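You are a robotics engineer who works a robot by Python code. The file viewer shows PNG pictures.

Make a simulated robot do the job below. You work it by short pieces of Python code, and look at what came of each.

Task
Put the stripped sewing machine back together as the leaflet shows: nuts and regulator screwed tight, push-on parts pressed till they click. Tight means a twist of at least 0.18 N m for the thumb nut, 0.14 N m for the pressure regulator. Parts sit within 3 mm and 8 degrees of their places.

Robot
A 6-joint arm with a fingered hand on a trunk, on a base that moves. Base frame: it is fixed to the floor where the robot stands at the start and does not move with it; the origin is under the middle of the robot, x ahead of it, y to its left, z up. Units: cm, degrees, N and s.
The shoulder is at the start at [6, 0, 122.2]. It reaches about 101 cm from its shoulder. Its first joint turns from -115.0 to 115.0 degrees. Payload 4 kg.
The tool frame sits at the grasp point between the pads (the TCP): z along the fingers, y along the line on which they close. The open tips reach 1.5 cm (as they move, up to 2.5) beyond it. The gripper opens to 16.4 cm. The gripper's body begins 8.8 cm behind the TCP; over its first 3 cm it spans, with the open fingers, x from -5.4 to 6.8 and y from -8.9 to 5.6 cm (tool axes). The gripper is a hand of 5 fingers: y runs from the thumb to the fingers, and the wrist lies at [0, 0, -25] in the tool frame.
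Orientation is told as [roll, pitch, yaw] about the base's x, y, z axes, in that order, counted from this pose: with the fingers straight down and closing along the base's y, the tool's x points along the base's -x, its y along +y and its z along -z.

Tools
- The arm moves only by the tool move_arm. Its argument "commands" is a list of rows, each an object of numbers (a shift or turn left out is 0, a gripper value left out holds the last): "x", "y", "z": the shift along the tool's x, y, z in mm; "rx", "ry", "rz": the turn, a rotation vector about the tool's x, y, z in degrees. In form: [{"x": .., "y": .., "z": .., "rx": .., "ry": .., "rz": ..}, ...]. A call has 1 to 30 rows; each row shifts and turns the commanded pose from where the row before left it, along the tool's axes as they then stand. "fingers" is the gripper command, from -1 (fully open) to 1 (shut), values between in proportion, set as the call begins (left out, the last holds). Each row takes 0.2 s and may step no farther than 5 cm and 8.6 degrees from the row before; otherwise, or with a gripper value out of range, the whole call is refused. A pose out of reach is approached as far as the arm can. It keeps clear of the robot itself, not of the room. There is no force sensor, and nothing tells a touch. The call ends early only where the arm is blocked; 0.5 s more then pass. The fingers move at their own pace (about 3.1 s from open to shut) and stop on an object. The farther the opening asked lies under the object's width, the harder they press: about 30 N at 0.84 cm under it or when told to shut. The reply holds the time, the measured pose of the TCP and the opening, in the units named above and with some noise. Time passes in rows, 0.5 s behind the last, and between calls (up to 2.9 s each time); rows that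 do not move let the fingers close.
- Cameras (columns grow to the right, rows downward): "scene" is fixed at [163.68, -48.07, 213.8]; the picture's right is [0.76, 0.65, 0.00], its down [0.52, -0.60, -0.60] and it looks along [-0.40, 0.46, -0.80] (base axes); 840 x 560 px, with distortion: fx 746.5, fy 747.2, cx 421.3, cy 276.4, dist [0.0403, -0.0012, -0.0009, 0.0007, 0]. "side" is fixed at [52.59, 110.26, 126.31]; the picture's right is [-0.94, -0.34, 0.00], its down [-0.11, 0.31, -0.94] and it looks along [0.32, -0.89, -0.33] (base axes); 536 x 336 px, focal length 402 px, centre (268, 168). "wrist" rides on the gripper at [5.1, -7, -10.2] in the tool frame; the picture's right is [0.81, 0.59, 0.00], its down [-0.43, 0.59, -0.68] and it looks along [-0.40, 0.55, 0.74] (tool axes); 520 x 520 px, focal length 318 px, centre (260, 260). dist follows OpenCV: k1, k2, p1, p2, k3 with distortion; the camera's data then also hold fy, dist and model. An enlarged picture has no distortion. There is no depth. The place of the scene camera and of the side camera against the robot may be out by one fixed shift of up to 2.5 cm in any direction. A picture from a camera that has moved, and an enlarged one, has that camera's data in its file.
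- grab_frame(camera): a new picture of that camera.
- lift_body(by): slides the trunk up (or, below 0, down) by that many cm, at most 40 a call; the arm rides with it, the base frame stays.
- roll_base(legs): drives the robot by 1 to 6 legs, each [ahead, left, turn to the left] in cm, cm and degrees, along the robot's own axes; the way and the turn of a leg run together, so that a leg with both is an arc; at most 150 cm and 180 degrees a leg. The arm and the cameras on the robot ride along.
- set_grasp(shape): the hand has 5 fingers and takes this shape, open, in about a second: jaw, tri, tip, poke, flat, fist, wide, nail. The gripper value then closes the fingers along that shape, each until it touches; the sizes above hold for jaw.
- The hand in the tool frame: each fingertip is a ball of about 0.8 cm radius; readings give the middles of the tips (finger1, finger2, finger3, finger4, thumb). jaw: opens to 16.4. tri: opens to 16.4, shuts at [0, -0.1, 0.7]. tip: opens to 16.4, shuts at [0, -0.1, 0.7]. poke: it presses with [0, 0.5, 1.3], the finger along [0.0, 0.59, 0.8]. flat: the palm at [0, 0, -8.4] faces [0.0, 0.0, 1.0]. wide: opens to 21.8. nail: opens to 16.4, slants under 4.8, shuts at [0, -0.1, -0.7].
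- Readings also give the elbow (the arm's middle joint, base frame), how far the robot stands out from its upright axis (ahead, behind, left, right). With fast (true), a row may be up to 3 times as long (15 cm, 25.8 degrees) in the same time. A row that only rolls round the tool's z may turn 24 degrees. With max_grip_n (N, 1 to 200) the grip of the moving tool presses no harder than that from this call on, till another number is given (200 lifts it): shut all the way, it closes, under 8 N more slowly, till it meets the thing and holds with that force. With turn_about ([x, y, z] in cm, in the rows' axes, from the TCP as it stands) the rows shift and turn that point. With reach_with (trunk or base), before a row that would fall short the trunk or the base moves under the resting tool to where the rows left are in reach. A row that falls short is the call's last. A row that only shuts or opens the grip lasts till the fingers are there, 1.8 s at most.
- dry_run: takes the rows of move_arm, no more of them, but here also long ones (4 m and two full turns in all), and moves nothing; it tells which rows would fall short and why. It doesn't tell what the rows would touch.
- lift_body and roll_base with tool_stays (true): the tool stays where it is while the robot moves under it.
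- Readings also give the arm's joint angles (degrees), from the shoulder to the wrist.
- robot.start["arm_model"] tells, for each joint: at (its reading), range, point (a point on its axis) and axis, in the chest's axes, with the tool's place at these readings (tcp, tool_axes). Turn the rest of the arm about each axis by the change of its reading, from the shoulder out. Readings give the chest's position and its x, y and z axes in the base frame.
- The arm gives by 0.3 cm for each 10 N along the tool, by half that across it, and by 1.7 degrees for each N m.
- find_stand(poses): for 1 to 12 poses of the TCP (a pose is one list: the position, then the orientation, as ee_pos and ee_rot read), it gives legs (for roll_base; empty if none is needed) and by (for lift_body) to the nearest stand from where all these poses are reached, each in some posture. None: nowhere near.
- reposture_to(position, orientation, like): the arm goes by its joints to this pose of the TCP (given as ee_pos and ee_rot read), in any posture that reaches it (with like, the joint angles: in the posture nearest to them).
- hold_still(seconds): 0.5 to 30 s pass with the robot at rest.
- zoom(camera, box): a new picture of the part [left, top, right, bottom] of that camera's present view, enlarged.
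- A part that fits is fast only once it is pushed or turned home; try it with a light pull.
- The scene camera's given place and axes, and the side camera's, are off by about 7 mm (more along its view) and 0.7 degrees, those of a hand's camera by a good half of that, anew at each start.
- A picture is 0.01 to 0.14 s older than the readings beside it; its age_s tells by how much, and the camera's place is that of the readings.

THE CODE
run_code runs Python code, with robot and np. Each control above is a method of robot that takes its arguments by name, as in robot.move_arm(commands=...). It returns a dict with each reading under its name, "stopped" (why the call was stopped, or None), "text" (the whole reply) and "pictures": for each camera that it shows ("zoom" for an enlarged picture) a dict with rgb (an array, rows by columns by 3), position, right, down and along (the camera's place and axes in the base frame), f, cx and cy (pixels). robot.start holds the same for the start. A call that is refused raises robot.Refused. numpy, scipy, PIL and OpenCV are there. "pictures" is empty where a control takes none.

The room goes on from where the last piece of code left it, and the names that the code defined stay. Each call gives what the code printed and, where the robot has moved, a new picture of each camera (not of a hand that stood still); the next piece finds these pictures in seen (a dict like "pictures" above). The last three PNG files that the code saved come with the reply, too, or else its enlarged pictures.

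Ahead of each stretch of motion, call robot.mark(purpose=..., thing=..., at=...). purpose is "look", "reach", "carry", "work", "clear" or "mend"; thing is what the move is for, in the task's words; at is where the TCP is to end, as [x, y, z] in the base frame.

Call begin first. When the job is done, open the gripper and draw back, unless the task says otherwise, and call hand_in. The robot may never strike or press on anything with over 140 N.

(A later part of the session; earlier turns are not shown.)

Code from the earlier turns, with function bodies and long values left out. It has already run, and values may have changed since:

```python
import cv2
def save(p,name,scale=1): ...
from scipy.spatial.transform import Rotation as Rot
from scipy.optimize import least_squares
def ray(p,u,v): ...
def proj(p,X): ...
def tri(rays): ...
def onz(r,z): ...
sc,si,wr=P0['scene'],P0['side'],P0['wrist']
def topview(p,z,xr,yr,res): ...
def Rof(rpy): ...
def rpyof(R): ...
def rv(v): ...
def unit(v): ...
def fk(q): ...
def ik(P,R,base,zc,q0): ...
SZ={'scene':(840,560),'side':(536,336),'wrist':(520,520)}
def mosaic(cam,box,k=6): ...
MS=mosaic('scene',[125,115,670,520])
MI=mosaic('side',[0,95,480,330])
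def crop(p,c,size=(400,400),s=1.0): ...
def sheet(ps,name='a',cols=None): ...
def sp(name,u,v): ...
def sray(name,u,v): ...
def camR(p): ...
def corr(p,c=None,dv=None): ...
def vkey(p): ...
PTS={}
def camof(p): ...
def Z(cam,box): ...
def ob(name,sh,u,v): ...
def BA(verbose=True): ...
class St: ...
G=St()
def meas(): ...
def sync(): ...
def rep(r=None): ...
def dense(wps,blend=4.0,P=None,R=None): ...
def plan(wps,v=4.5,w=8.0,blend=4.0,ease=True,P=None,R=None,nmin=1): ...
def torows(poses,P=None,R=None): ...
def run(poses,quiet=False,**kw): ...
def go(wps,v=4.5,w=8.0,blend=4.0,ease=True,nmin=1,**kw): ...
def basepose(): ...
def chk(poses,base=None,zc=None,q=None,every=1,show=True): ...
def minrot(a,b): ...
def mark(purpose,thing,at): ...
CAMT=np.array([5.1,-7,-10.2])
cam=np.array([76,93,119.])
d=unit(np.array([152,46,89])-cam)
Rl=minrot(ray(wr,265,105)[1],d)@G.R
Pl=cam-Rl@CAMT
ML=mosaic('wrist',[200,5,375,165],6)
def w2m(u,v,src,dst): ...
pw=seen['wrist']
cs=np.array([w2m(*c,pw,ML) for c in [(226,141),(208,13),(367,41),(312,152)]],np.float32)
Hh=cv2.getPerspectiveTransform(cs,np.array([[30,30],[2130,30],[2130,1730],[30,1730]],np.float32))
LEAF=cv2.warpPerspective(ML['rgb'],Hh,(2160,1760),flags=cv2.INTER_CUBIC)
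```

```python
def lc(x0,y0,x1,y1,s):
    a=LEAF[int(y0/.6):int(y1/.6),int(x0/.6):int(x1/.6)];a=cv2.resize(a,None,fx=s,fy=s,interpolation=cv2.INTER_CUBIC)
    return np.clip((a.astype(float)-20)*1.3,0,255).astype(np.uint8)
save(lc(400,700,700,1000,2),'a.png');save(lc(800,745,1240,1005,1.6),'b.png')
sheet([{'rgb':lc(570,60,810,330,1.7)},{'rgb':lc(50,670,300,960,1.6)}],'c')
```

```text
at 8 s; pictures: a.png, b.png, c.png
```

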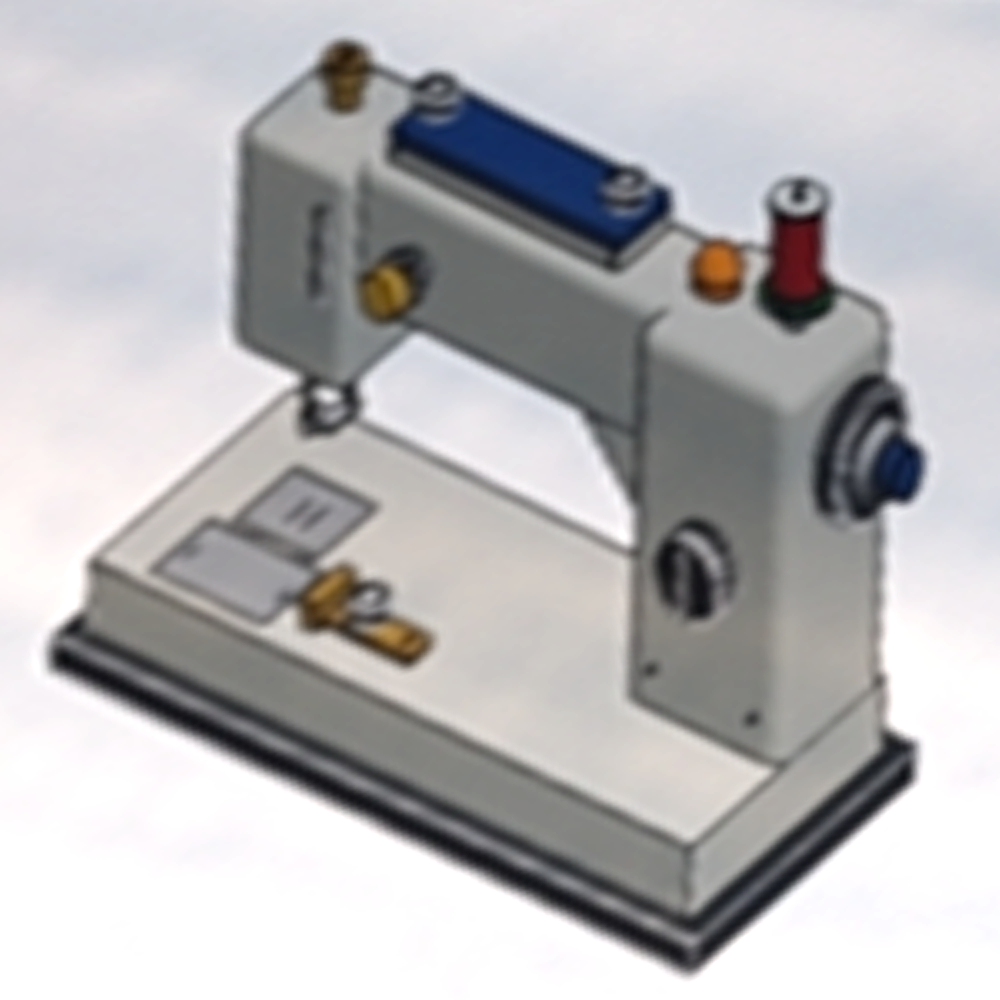

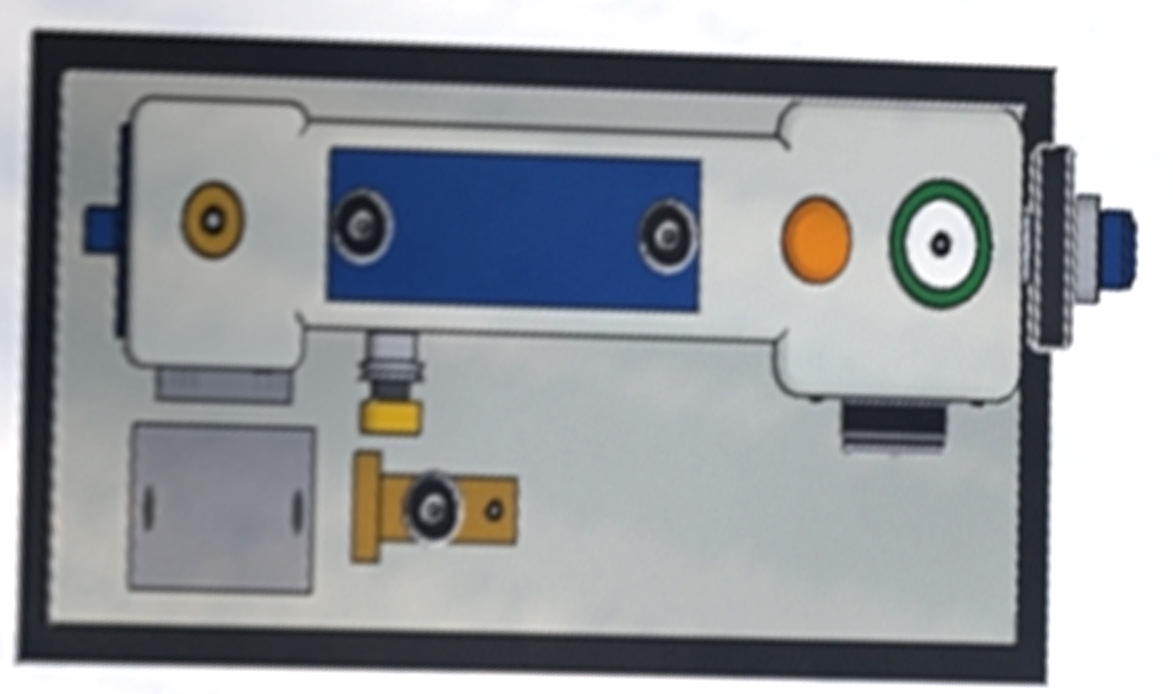

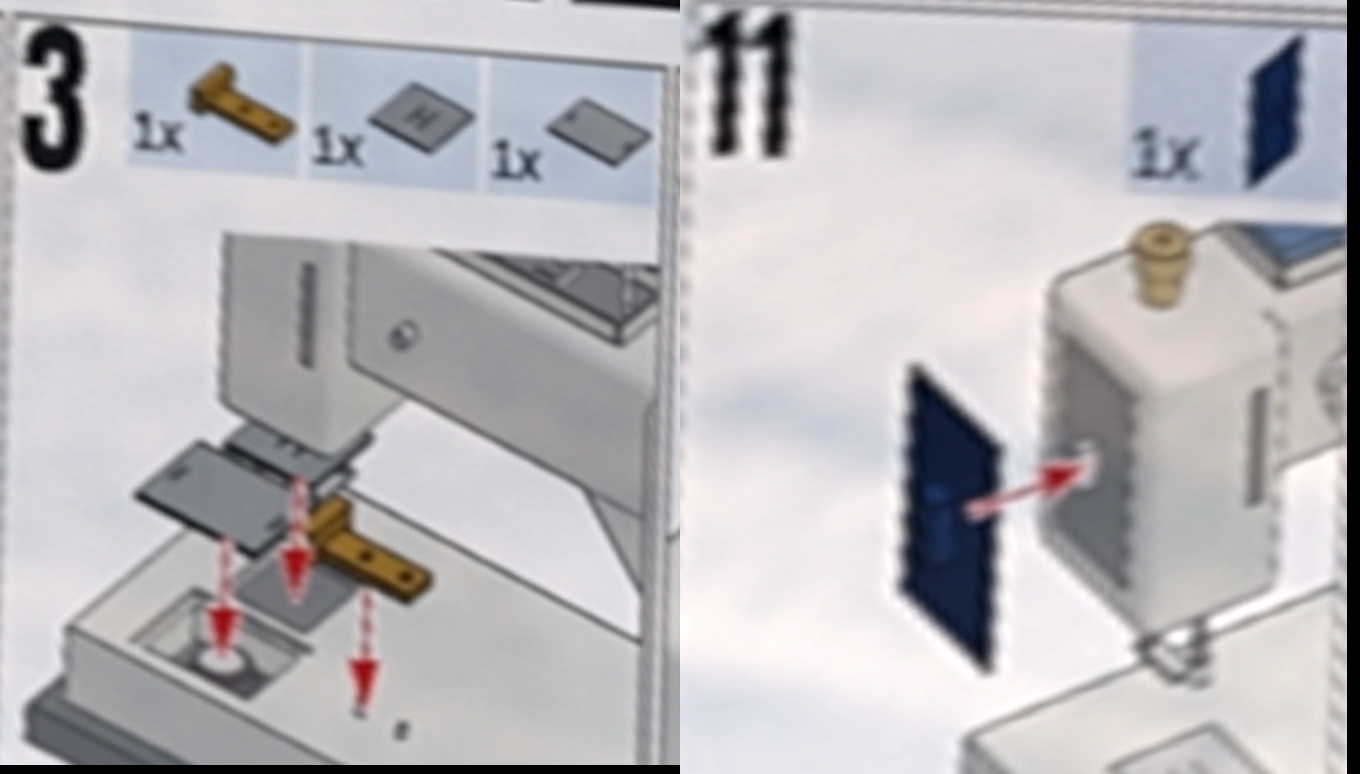

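```python
def setM():
    global MO,MR,MY,ZB
    a=PTS['studReg']-PTS['studSp'];b=PTS['bedFL']-PTS['bedFR'];c=PTS['bedBL']-PTS['bedBR']
    MY=np.degrees(np.arctan2((a+b+c)[1],(a+b+c)[0]));MR=rv([0,0,MY]);MO=np.mean([PTS[k] for k in('bedFL','bedFR','bedBL','bedBR')],0);ZB=MO[2];MO[2]=0
setM()
def toM(X): return (np.array(X,float)-MO)@MR
def fromM(X): return np.array(X,float)@MR.T+MO
print(MO,MY)
for n in PTS:
    if not n.startswith('tip'): print(n,toM(PTS[n]),end='; ')
def cray(sh,u,v):
    p,uu,vv=sp(sh,u,v);return ray(p if p.get('corr') else corr(p),uu,vv)
def ccrop(p,c,size=(400,400),s=1.0):
    c=np.array(c,float)
    return crop(p,proj(corr(p),c) if len(c)==3 else c,size,s)
sheet([ccrop(MS,fromM([15,4,80]),(750,600),2),ccrop(MI,fromM([14.5,3.5,81]),(750,600),2.5)],'a')
sheet([ccrop(MS,[70,-0.3,75.5],(375,375),2.5),ccrop(MI,[70,-0.3,75.5],(375,375),4),ccrop(MS,[138.8,4.3,75.3],(375,375),3),ccrop(MI,[138.8,4.3,75.3],(375,375),5)],'b')
```

```text
[99.32 21.79  0.  ] 5.3658160538524955
bedBL [22.03 -9.92 80.84]; bedBR [-21.78  -9.74  80.84]; bedFL [21.92  9.88 80.84]; bedFR [-22.17   9.78  80.84]; boardA [-45.59  -5.12  75.4 ]; boardB [-45.86   0.76  75.41]; bobT [ 37.68 -21.07  75.83]; brass [-12.47  -4.74 103.23]; dialA [-49.87 -13.67  76.66]; dialB [-47.91 -10.2   76.66]; fp1 [-31.26  22.81  74.82]; fp2 [-27.99  33.26  74.82]; fp3 [-20.66  30.91  74.82]; fp4 [-23.94  20.55  74.82]; gPin0 [ 2.18  5.51 80.84]; gStud0 [ 5.01  5.5  80.84]; npBL [17.49 -4.17 80.84]; npBR [11.45 -4.22 80.84]; npFL [17.53  1.83 80.84]; npFR [11.39  1.83 80.84]; nutAT [37.46 -3.81 76.14]; nutBT [-12.62 -20.08  76.14]; pegT [-41.78  -1.9   77.04]; pinT [-34.27  -1.45  83.62]; regT [-47.41  26.13  77.23]; rimBL [  9.66  -7.34 103.86]; rimBR [ -7.    -7.43 103.85]; rimFL [  9.85  -2.03 103.86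]; rimFR [ -6.9   -2.1  103.86]; slBL [18.62  2.69 80.84]; slBR [10.44  2.33 80.84]; slFL [18.62  8.75 80.83]; slFR [10.27  8.75 80.84]; spoolT [-55.13  20.13  79.94]; studL [  8.42  -4.72 105.76]; studR [ -5.59  -4.7  105.76]; studReg [ 15.08  -4.67 104.  ]; studSp [-18.27  -4.75 103.66]; tensT [44.26 -3.62 78.35]; wheelT [-5.54 27.5  77.73];
at 8 s; pictures: a.png, b.png
```

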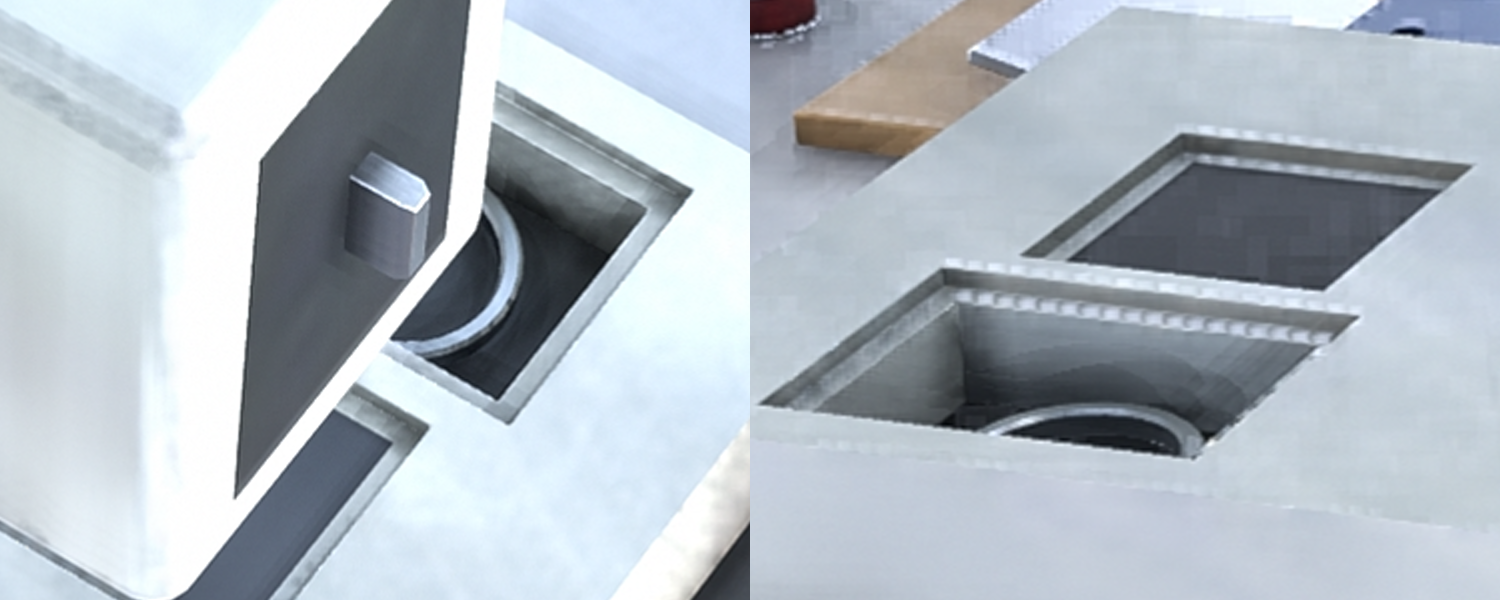

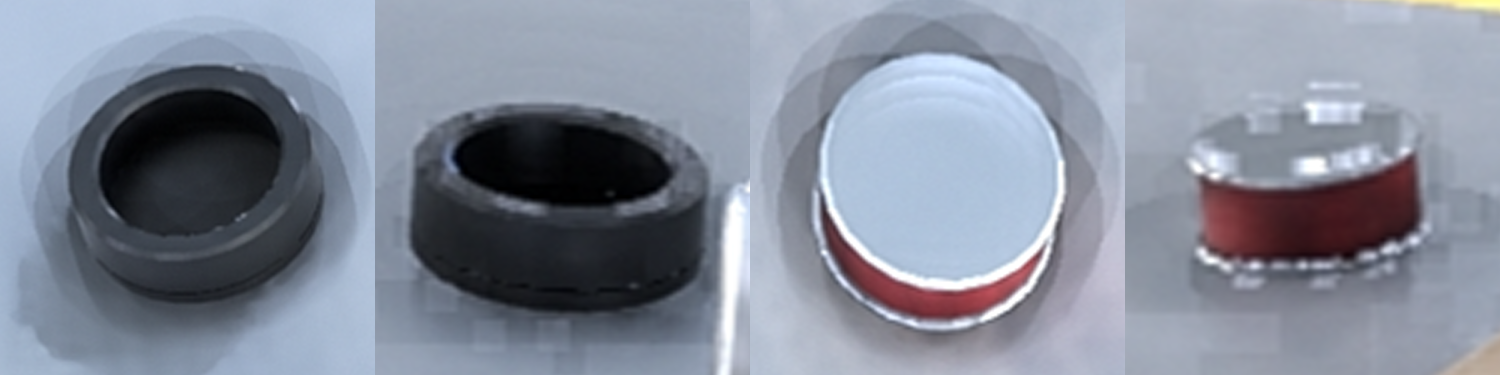

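```python
def fitcirc(groups,c0,r0,n=(0,0,1),fixz=False,fixr=False):
    n=unit(n);rs=[cray(sh,*uv) for sh,uvs in groups for uv in uvs];c0=np.array(c0,float)
    def f(x):
        out=[]
        for o,d in rs:
            X=o+d*((x[:3]-o)@n)/(d@n);e=X-x[:3];t=np.cross(n,unit(e));w=unit(np.cross(t,d))
            out.append((np.linalg.norm(e)-x[3])*abs(w@unit(e)))
        return np.r_[out,((x[:3]-c0)@n)*(100 if fixz else .001),(x[3]-r0)*(100 if fixr else .001)]
    s=least_squares(f,np.r_[c0,r0]);return s.x[:3],round(s.x[3],3),round(np.abs(s.fun).max(),3)
def dist2(sh,a,b,X):
    p=sp(sh,*a)[0];o,d=cray(sh,*a);o2,d2=cray(sh,*b);D=np.linalg.norm(np.array(X)-o);return np.linalg.norm(d-d2)*D
h=fitcirc([('a',[(484,188),(513,222),(523,262),(513,303),(480,340),(440,356),(410,354)]),('a',[(985,432),(1030,410),(1095,403),(1160,413),(1196,432),(1205,446)])],fromM([14.5,5.7,78.5]),2)
print('hook outer',toM(h[0]),h)
h=fitcirc([('a',[(482,208),(497,232),(502,262),(493,296),(465,327),(432,341),(400,339)]),('a',[(1012,433),(1050,418),(1095,414),(1145,423),(1175,438),(1182,450)])],fromM([14.5,5.7,78.5]),2)
print('hook inner',toM(h[0]),h)
print('case in',fitcirc([('b',[(100,180),(130,116),(200,89),(265,110),(280,148),(245,210),(170,236)]),('b',[(456,160),(500,130),(565,124),(640,141),(670,172),(620,203),(520,200)])],[70,0,76],1.2))
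print('case out dia',dist2('b',(411,200),(709,210),[70,0,76]))
print('bobbin',fitcirc([('b',[(822,165),(860,82),(945,54),(1030,90),(1064,170),(1025,255),(945,287),(860,255)]),('b',[(1188,160),(1240,118),(1320,103),(1400,110),(1423,133),(1370,175),(1280,190)])],[139,4,76],1.2))
for nm,uv in [('wellFL',(648,207)),('wellBL',(503,400))]:
    print(nm,[toM(onz(cray('a',*uv),z)) for z in (80.5,80.4)])
print('wellBL',toM(tri([cray('a',503,400),cray('a',958,305)])[0]))
print('ledge BL',toM(onz(cray('a',947,288),80.5)),toM(onz(cray('a',1184,152),80.5)))
def onM(r,ax,val):
    o,d=toM(r[0]),r[1]@MR;return o+d*(val-o[ax])/d[ax]
print('recess depth',onM(cray('a',947,288),1,2.69),onM(cray('a',1184,152),1,-4.17),onM(cray('a',1196,166),1,-3.85),'floor',onM(cray('a',965,400),1,3.1),onM(cray('a',615,252),1,8.3))
```

```text
hook outer [14.49  5.69 78.91] (array([113.22,  28.81,  78.91]), np.float64(2.206), np.float64(0.088))
hook inner [14.49  5.72 78.87] (array([113.21,  28.84,  78.87]), np.float64(1.841), np.float64(0.052))
case in (array([69.96, -0.1 , 75.9 ]), np.float64(1.315), np.float64(0.047))
case out dia 3.612033791547825
bobbin (array([138.81,   4.29,  75.81]), np.float64(1.285), np.float64(0.051))
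wellFL [array([18.04,  8.16, 80.5 ]), array([18.01,  8.23, 80.4 ])]
wellBL [array([18.13,  3.22, 80.5 ]), array([18.1 ,  3.27, 80.4 ])]
wellBL [18.07  3.27 80.38]
ledge BL [18.47  2.86 80.5 ] [17.45 -4.1  80.5 ]
recess depth [18.57  2.69 80.41] [17.49 -4.17 80.47] [17.07 -3.85 80.35] floor [18.18  3.1  78.41] [17.44  8.3  78.42]
at 8 s; pictures: none, as the robot has not moved
```

```python
scc=dict(sc,cam='scene');sic=dict(si,cam='side')
ZT=74.62
for k,uv,z in [('tabA',(313,127),ZT),('tabB',(131,281),ZT),('tabC',(828,388),ZT),('tabD',(540,559),ZT-4),('foot',(228,427),0)]: print(k,toM(onz(ray(corr(scc),*uv),z)))
for z in (15,20,25,30): print('shelf',z,toM(onz(ray(corr(scc),222,391),z)),toM(onz(ray(corr(scc),462,559),z)),toM(onz(ray(corr(scc),236,358),z)))
BOX={'bed':([-22,-9.9,76.5],[22,9.9,80.84]),'plinth':([-23.2,-11.2,ZT],[23.2,11.2,76.5]),'head':([10.3,-9.5,92],[19,0.2,102.85]),'arm':([-11,-8.4,95],[10.5,-1,102.85]),'pillar':([-22,-9.9,80.84],[-11,0.7,102.85]),
 'tray':([-7,-7.45,102.85],[9.85,-2,103.9]),'foot':([13.8,-5,87.5],[15.2,-0.6,92]),'studs':([-6,-5.1,103],[8.8,-4.3,105.8]),'reg':([14.6,-5.2,102],[15.6,-4.2,104.1]),'shaft':([-27,-5.3,96.8],[-22,-4.1,98])}
def drawbox(im,p,lo,hi,col=(255,0,0)):
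    c=np.array([[x,y,z] for x in(lo[0],hi[0]) for y in(lo[1],hi[1]) for z in(lo[2],hi[2])]);uv=proj(p,fromM(c))
    for i in range(8):
        for j in range(i):
            if bin(i^j).count('1')==1: cv2.line(im,tuple(np.int32(uv[i]*16)),tuple(np.int32(uv[j]*16)),col,1,cv2.LINE_AA,4)
def withboxes(p):
    o=dict(p);o['rgb']=p['rgb'].copy()
    for k,(lo,hi) in BOX.items(): drawbox(o['rgb'],corr(p),lo,hi)
    return o
sheet([withboxes(ccrop(MI,fromM([-2,-2,91]),(1400,950),1.0))],'a');sheet([withboxes(ccrop(MS,fromM([0,-3,92]),(1300,1000),.8))],'b')
sheet([ccrop(MS,(560,1650),(700,600),1)],'c')
```

```text
tabA [-58.37  36.    74.62]
tabB [-58.02 -28.79  74.62]
tabC [81.07 35.69 74.62]
tabD [ 50.11 -27.44  70.62]
foot [-52.45 -24.9    0.  ]
shelf 15 [-54.42 -21.04  15.  ] [ 30.79 -20.35  15.  ] [-59.08 -10.34  15.  ]
shelf 20 [-51.57 -22.41  20.  ] [ 31.47 -21.74  20.  ] [-56.11 -11.98  20.  ]
shelf 25 [-48.73 -23.78  25.  ] [ 32.16 -23.13  25.  ] [-53.15 -13.62  25.  ]
shelf 30 [-45.88 -25.15  30.  ] [ 32.84 -24.52  30.  ] [-50.19 -15.27  30.  ]
at 8 s; pictures: a.png, b.png, c.png
```

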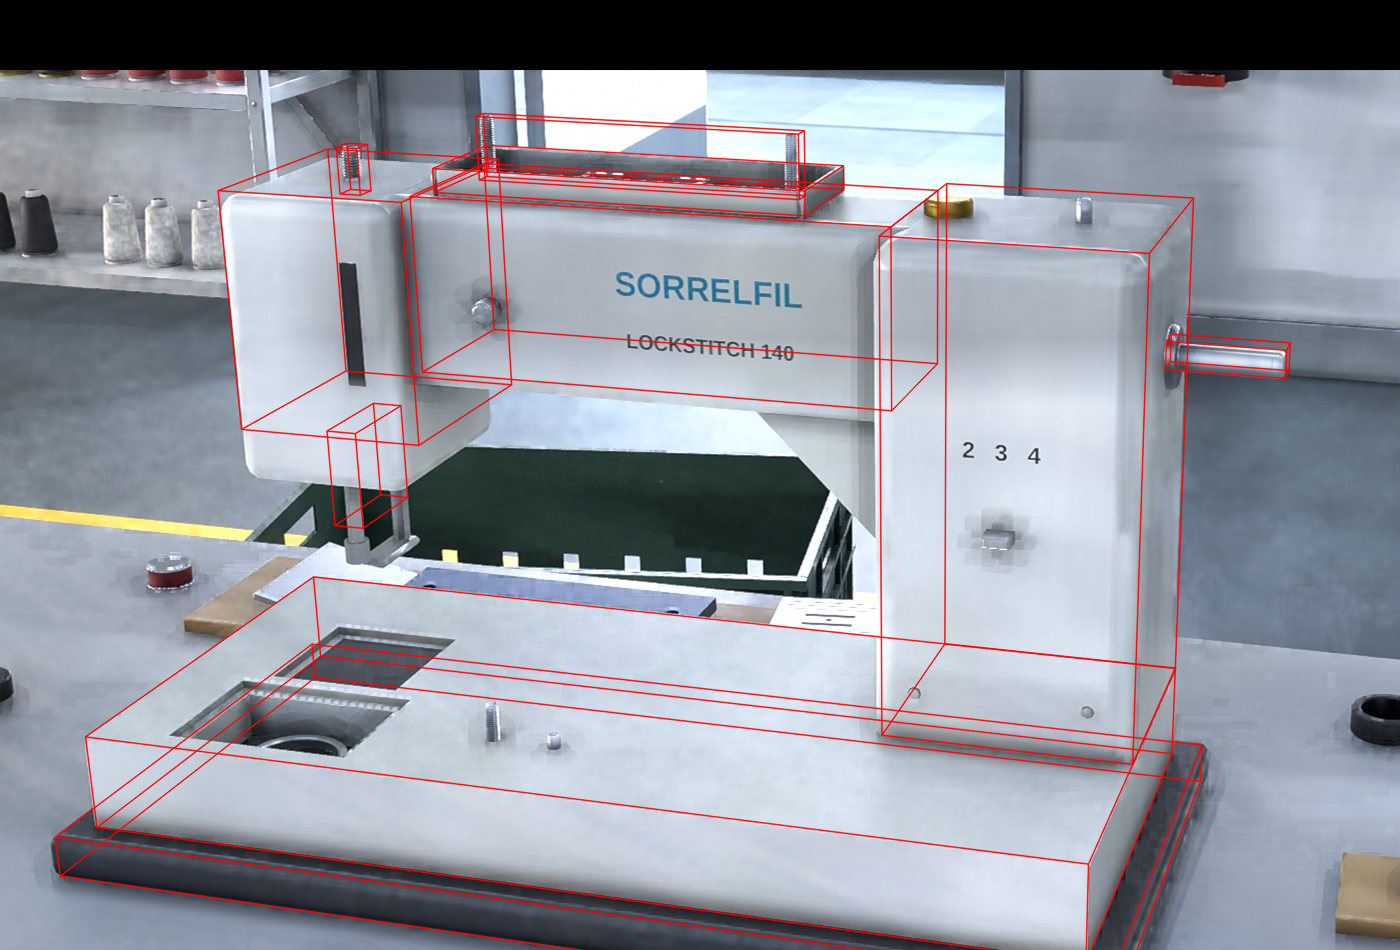

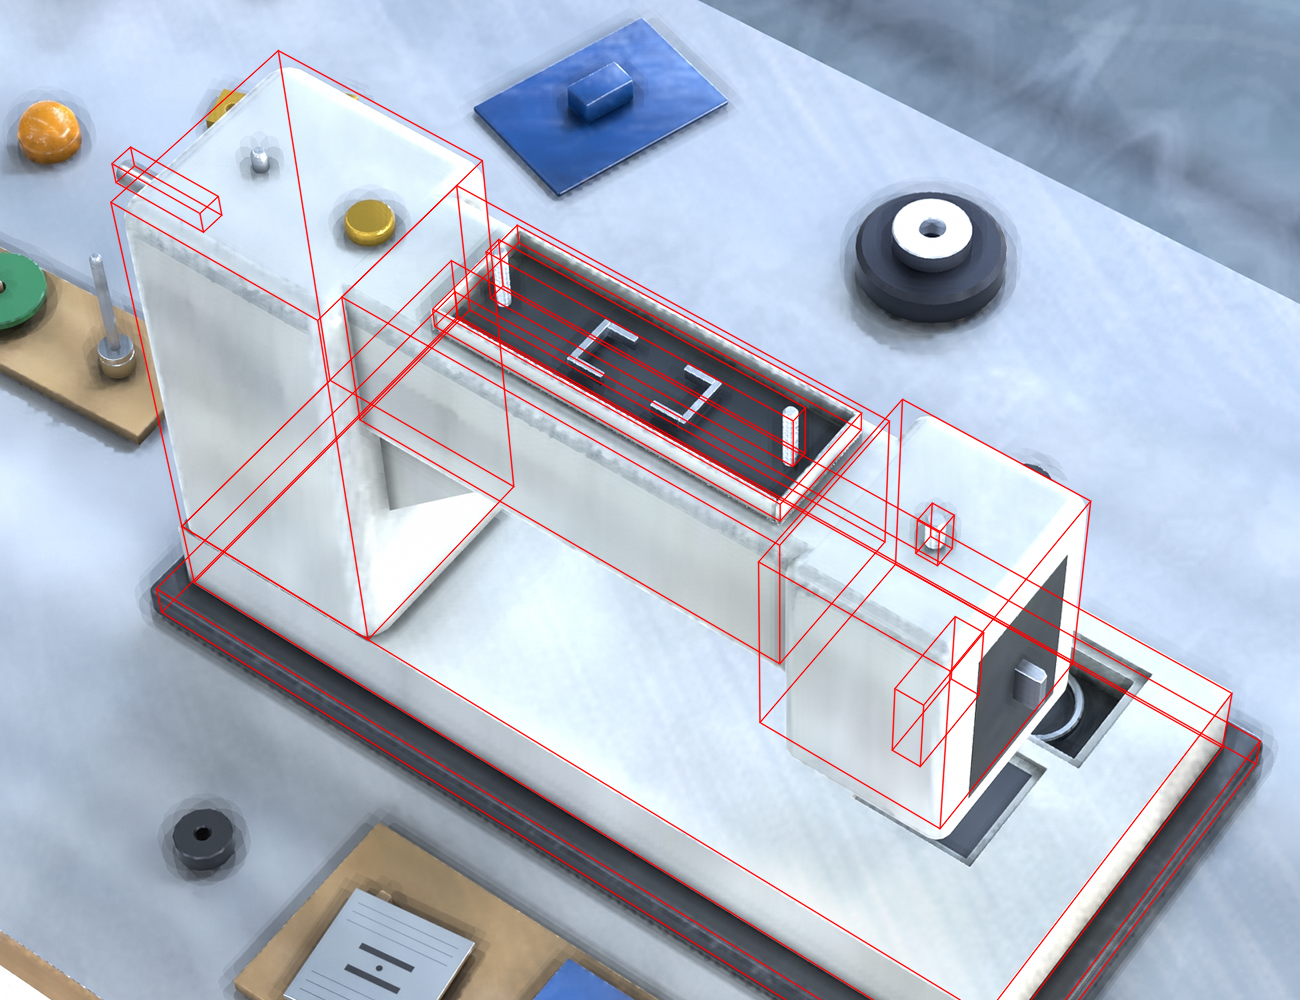

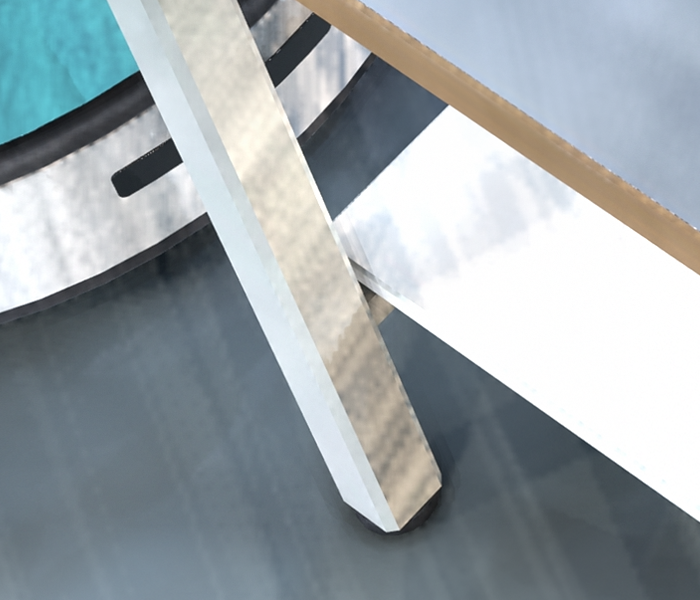

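```python
BOX['head']=([10.8,-9.4,89.9],[19,0.1,102.85]);BOX['foot']=([13.8,-5,85.8],[15.2,-0.6,90]);BOX['arm']=([-11,-8.4,94.4],[10.8,-1,102.85])
mark('reach','bobbin case',[70,0,76])
G.r=robot.set_grasp(shape='tip');print(G.r['text'])
```

```text
time: 9.0
ee_pos: [88.98, 90.89, 116.69]
ee_rot: [-47.7, -57.0, 3.2]
width: 16.39
shape: tip
fingertips: [[10.74, -3.5, -0.69], [5.31, 7.24, 0.77], [-5.3, 7.3, 0.75], [-10.82, -3.45, -0.65], [-0.04, -9.01, 0.69]]
joint angles: [-23.7, 70.1, 0.0, 31.7, -71.1, 70.9, -19.8]
elbow: [36.68, 91.6, 130.52]
trunk travel left (down, up): [-75.0, 24.0]
robot x, y, heading: [-0.47, 76.66, 1.0]
stands out: [98.5, 30.8, 36.6, 30.8]
chest position: [-0.27, 77.12, 122.14]
chest axes: [[0.9999, 0.0164, -0.0024], [-0.0164, 0.9999, -0.0019], [0.0024, 0.002, 1.0]]
at 9 s; pictures: scene, wrist, side
```

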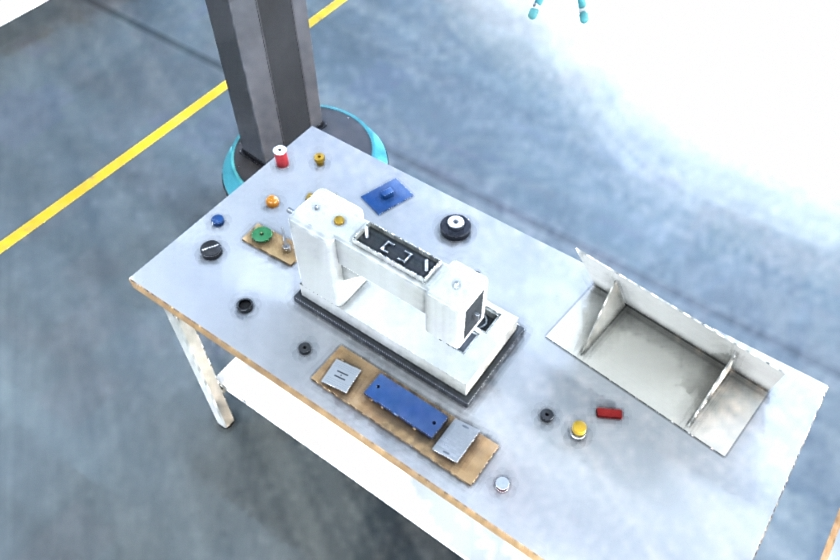

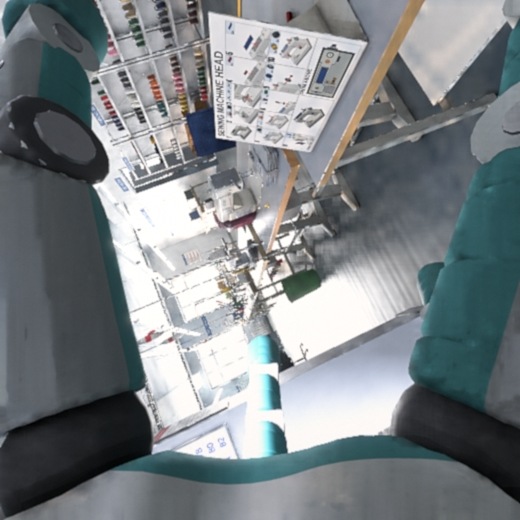

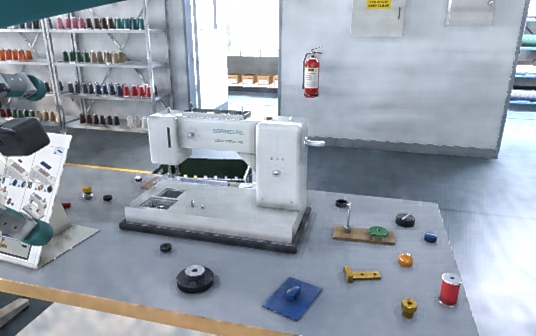

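```python
def down(yaw,tilt=(0,0,0)):
    # tool z down, tool x at 'yaw' degrees from world x; tilt = world rotation vector
    x=np.array([np.cos(np.radians(yaw)),np.sin(np.radians(yaw)),0]);z=np.array([0,0,-1.]);return rv(tilt)@np.stack([x,np.cross(z,x),z],1)
def fg(w): return float(np.clip(1-2*w/16.4,-1,1))
Rtrav=down(25)
ps=plan([([46,62,116],Rtrav)])
o=chk(ps,every=4)
```

```text
0 [ 87.6  90.  116.7] [-24.  68.   0.  35. -70.  73. -16.] e0.00
4 [ 77.8  83.4 116.5] [-21.  53.   0.  57. -58.  80.  12.] e0.00
8 [ 68.1  76.8 116.4] [-14.  37.   0.  77. -42.  78.  33.] e0.00
12 [ 58.3  70.3 116.2] [ -2.  21.   0.  95. -25.  70.  45.] e0.00
16 [ 48.6  63.7 116. ] [ 16.   6.   0. 112.  -6.  62.  46.] e0.00
18 [ 46.  62. 116.] [ 21.   3.   0. 116.  -0.  61.  44.] e0.00
at 9 s; pictures: none, as the robot has not moved
```

```python
Rtrav=down(0)
go([([48,66,116],Rtrav)],fingers=fg(5.5));print(G.r['fingertips'])
def zat(cam,X,k=6,p=None):
    if p is None: p={'scene':scc,'side':sic}.get(cam) or dict(robot.grab_frame(camera='wrist')['pictures']['wrist'],cam='wrist')
    W,H=SZ[cam];u,v=proj(corr(p),X);w,h=W/k,H/k;u=np.clip(u,w/2,W-w/2);v=np.clip(v,h/2,H-h/2)
    return Z(cam,[u-w/2,v-h/2,u+w/2,v+h/2])
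a=zat('side',G.P+[0,0,5],1.6);save(a,'a.png',2)
```

```text
t 10.3 pos [ 82.66  86.9  116.66] rot [-20.8, -62.0, -39.8] w 10.99 err [34.66 20.9   0.66] [-62.15  46.64 111.65] q [-23.1, 62.2, 0.0, 43.6, -65.4, 80.4, 2.5] stop None
[[11.37, -3.79, -1.16], [3.44, 4.58, 0.6], [-3.37, 4.62, 0.69], [-11.37, -3.73, -1.05], [0.0, -6.47, 0.74]]
at 10 s; pictures: scene, wrist, side, a.png
```

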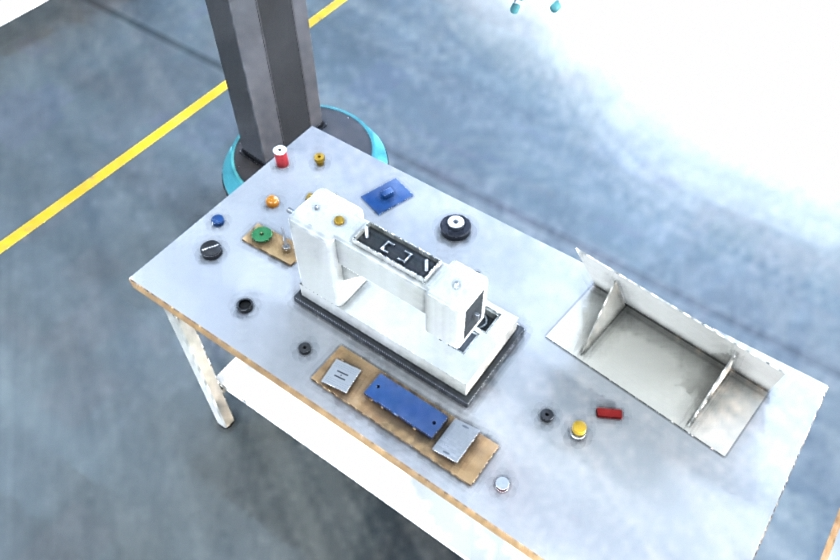

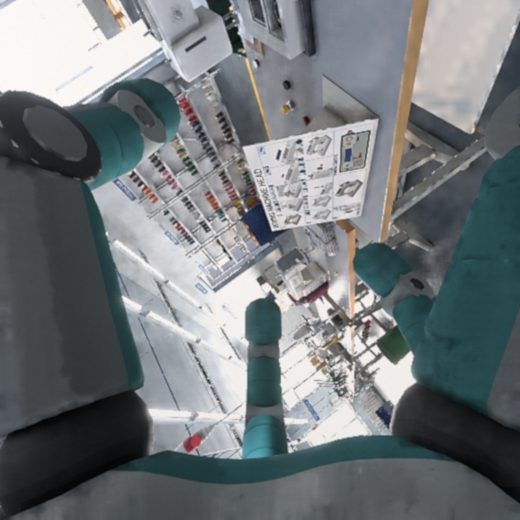

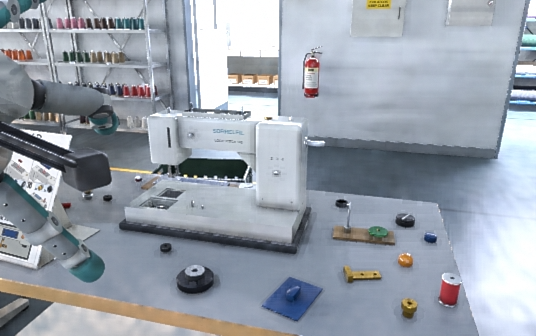

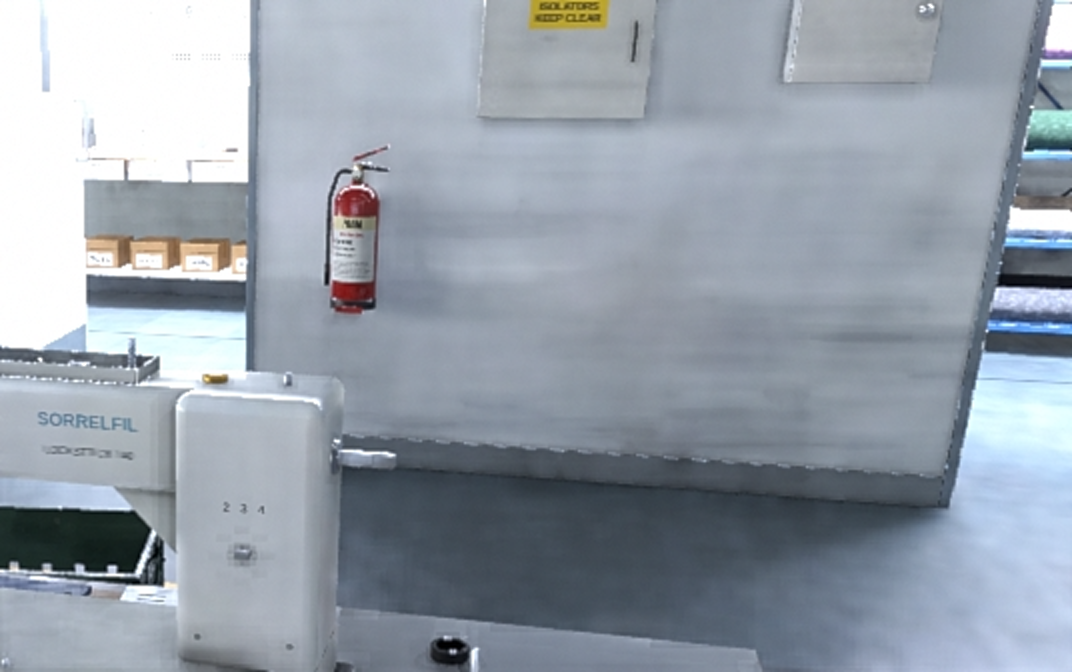

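```python
print(G.r['text'])
sync()
print('wall',onz(ray(sic,500,157),0),onz(ray(sic,300,140),0))
pw=dict(robot.grab_frame(camera='wrist')['pictures']['wrist'],cam='wrist')
MW1=mosaic('wrist',[165,0,335,130],6);sheet([MW1],'a')
sheet([Z('side',[0,70,200,290])],'b')
```

```text
time: 10.3
ee_pos: [82.66, 86.9, 116.66]
ee_rot: [-20.8, -62.0, -39.8]
width: 10.99
shape: tip
fingertips: [[11.37, -3.79, -1.16], [3.44, 4.58, 0.6], [-3.37, 4.62, 0.69], [-11.37, -3.73, -1.05], [0.0, -6.47, 0.74]]
joint angles: [-23.1, 62.2, 0.0, 43.6, -65.4, 80.4, 2.5]
elbow: [35.68, 90.36, 135.08]
out of reach, approached as far as the arm can: row 4 (row 4: joint 5 at its end (1 is at the shoulder); short by 1.0 cm and 4.0 degrees)
joints allow a turn about the tool's z of: [170.0, -170.0]
trunk travel left (down, up): [-75.0, 24.0]
robot x, y, heading: [-0.47, 76.65, 1.0]
stands out: [90.3, 30.8, 35.1, 30.8]
chest position: [-0.28, 77.12, 122.13]
chest axes: [[0.9999, 0.0164, -0.0024], [-0.0164, 0.9999, -0.002], [0.0023, 0.002, 1.0]]
wall [ -36.18 -336.31   -0.  ] [ 172.66 -328.77    0.  ]
at 11 s; pictures: a.png, b.png
```

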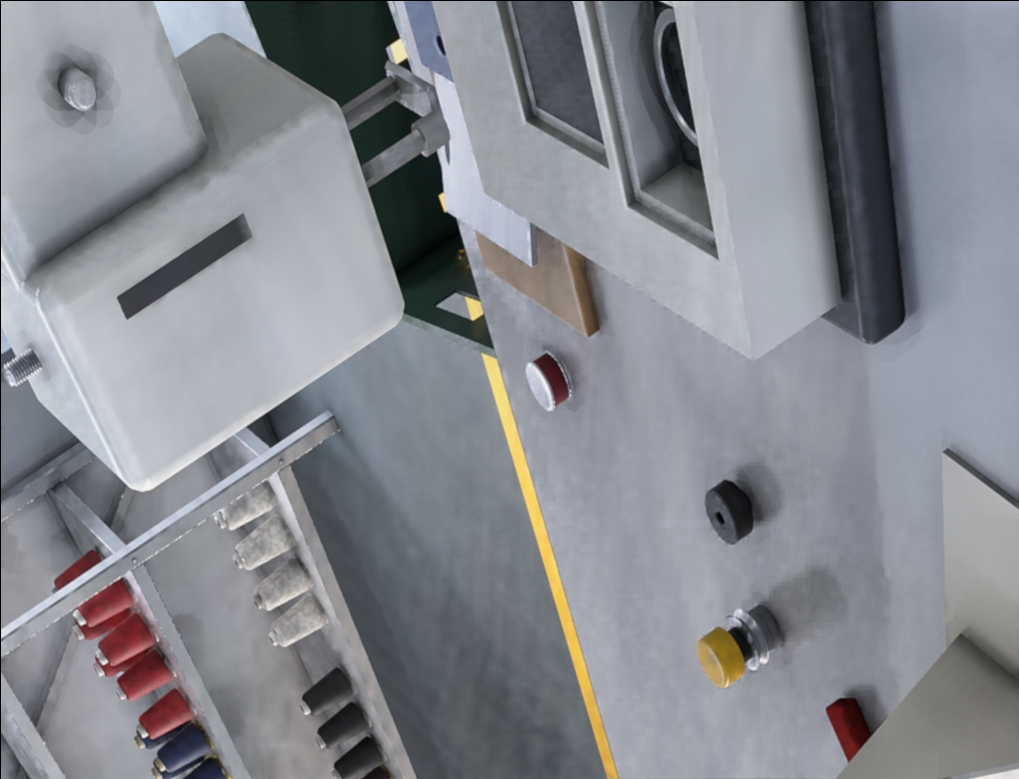

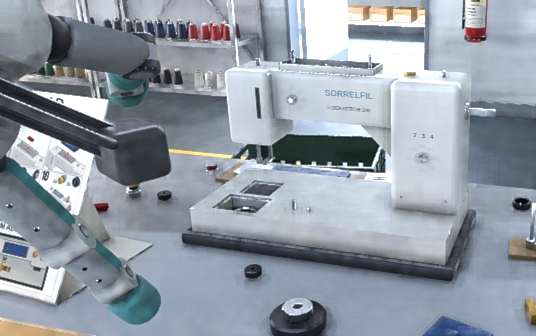

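```python
for n,a in [('slBL',(628,206)),('slFL',(718,260)),('npBL',(525,120)),('npFL',(609,168)),('bedFL',(754,360)),('bedBL',(485,193)),('nutAT',(720,519)),('tensT',(710,660)),('bobT',(540,385)),('studReg',(7,376))]: ob(n,'a',*a)
BA();setM();print(MO,MY,ZB)
G.r=dict(G.r)
def run(poses,quiet=False,check=True,**kw):
    if check:
        o=chk(poses,show=False);bad=[(i,round(x[1],2),x[0].round(0)) for i,x in enumerate(o) if x[1]>.05]
        if bad: raise RuntimeError('unreachable %s'%bad[:3])
    nc=int(np.ceil(len(poses)/30));m=int(np.ceil(len(poses)/nc))
    for i in range(0,len(poses),m):
        ch=poses[i:i+m];G.r=robot.move_arm(commands=torows(ch),**kw);G.P,G.R=ch[-1];G.log.append((G.P,G.R,{k:v for k,v in G.r.items() if k!='pictures'}))
        if G.r['stopped'] or 'out of reach' in G.r['text']:
            rep();print([l for l in G.r['text'].split('\n') if 'reach' in l or 'stop' in l or 'block' in l]);sync();raise RuntimeError('stopped')
    if not quiet: rep()
    return G.r
def fkw(q,base=None,zc=None):
    b,z=basepose();base=b if base is None else base;zc=z if zc is None else zc
    Rb=rv([0,0,base[2]]);p,r,pts=fk(q);c=np.array([base[0],base[1],zc]);return Rb@p+c,Rb@r,pts@Rb.T+c
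def jwps(P,R,qseed=None,n=8,start=None):
    b,z=basepose();P0,R0_=start or (G.P,G.R)
    q0=ik(P0,R0_,b,z,G.r['joint angles'])[0];q1,e,_=ik(P,R,b,z,q0 if qseed is None else qseed)
    assert e<.05,(q1,e)
    return [fkw(q0+(q1-q0)*t)[:2] for t in np.linspace(0,1,n+1)[1:-1]]+[(np.array(P,float),R)]
go(jwps([48,66,116],Rtrav,[15,5,0,110,0,62,75]),fingers=fg(5.5));print(G.r['fingertips'])
a=zat('side',G.P+[0,0,5],1.6);save(a,'a.png',2)
```

```text
rms 0.60 {'scene': array([0.11, 1.08, 1.28, 0.55, 0.02, 0.24]), 'side': array([-0.43,  0.84,  1.21, -0.03, -0.  , -0.2 ]), 'wrist': array([-0.09, -0.04, -0.11, -0.19, -0.01,  0.48])} []
[99.33 21.82  0.  ] 5.275349871025599 80.95006477216955
t 16.2 pos [ 47.99  66.15 116.09] rot [0.0, -0.3, -179.7] w 5.43 err [-0.01  0.15  0.09] [-0.   0.3  0.3] q [15.4, 4.2, 0.0, 114.3, -0.1, 61.6, 75.4] stop None
[[11.37, -3.79, -1.16], [2.1, 2.91, 0.6], [-2.03, 2.97, 0.69], [-11.37, -3.73, -1.05], [0.03, -3.42, 0.71]]
at 16 s; pictures: scene, wrist, side, a.png
```

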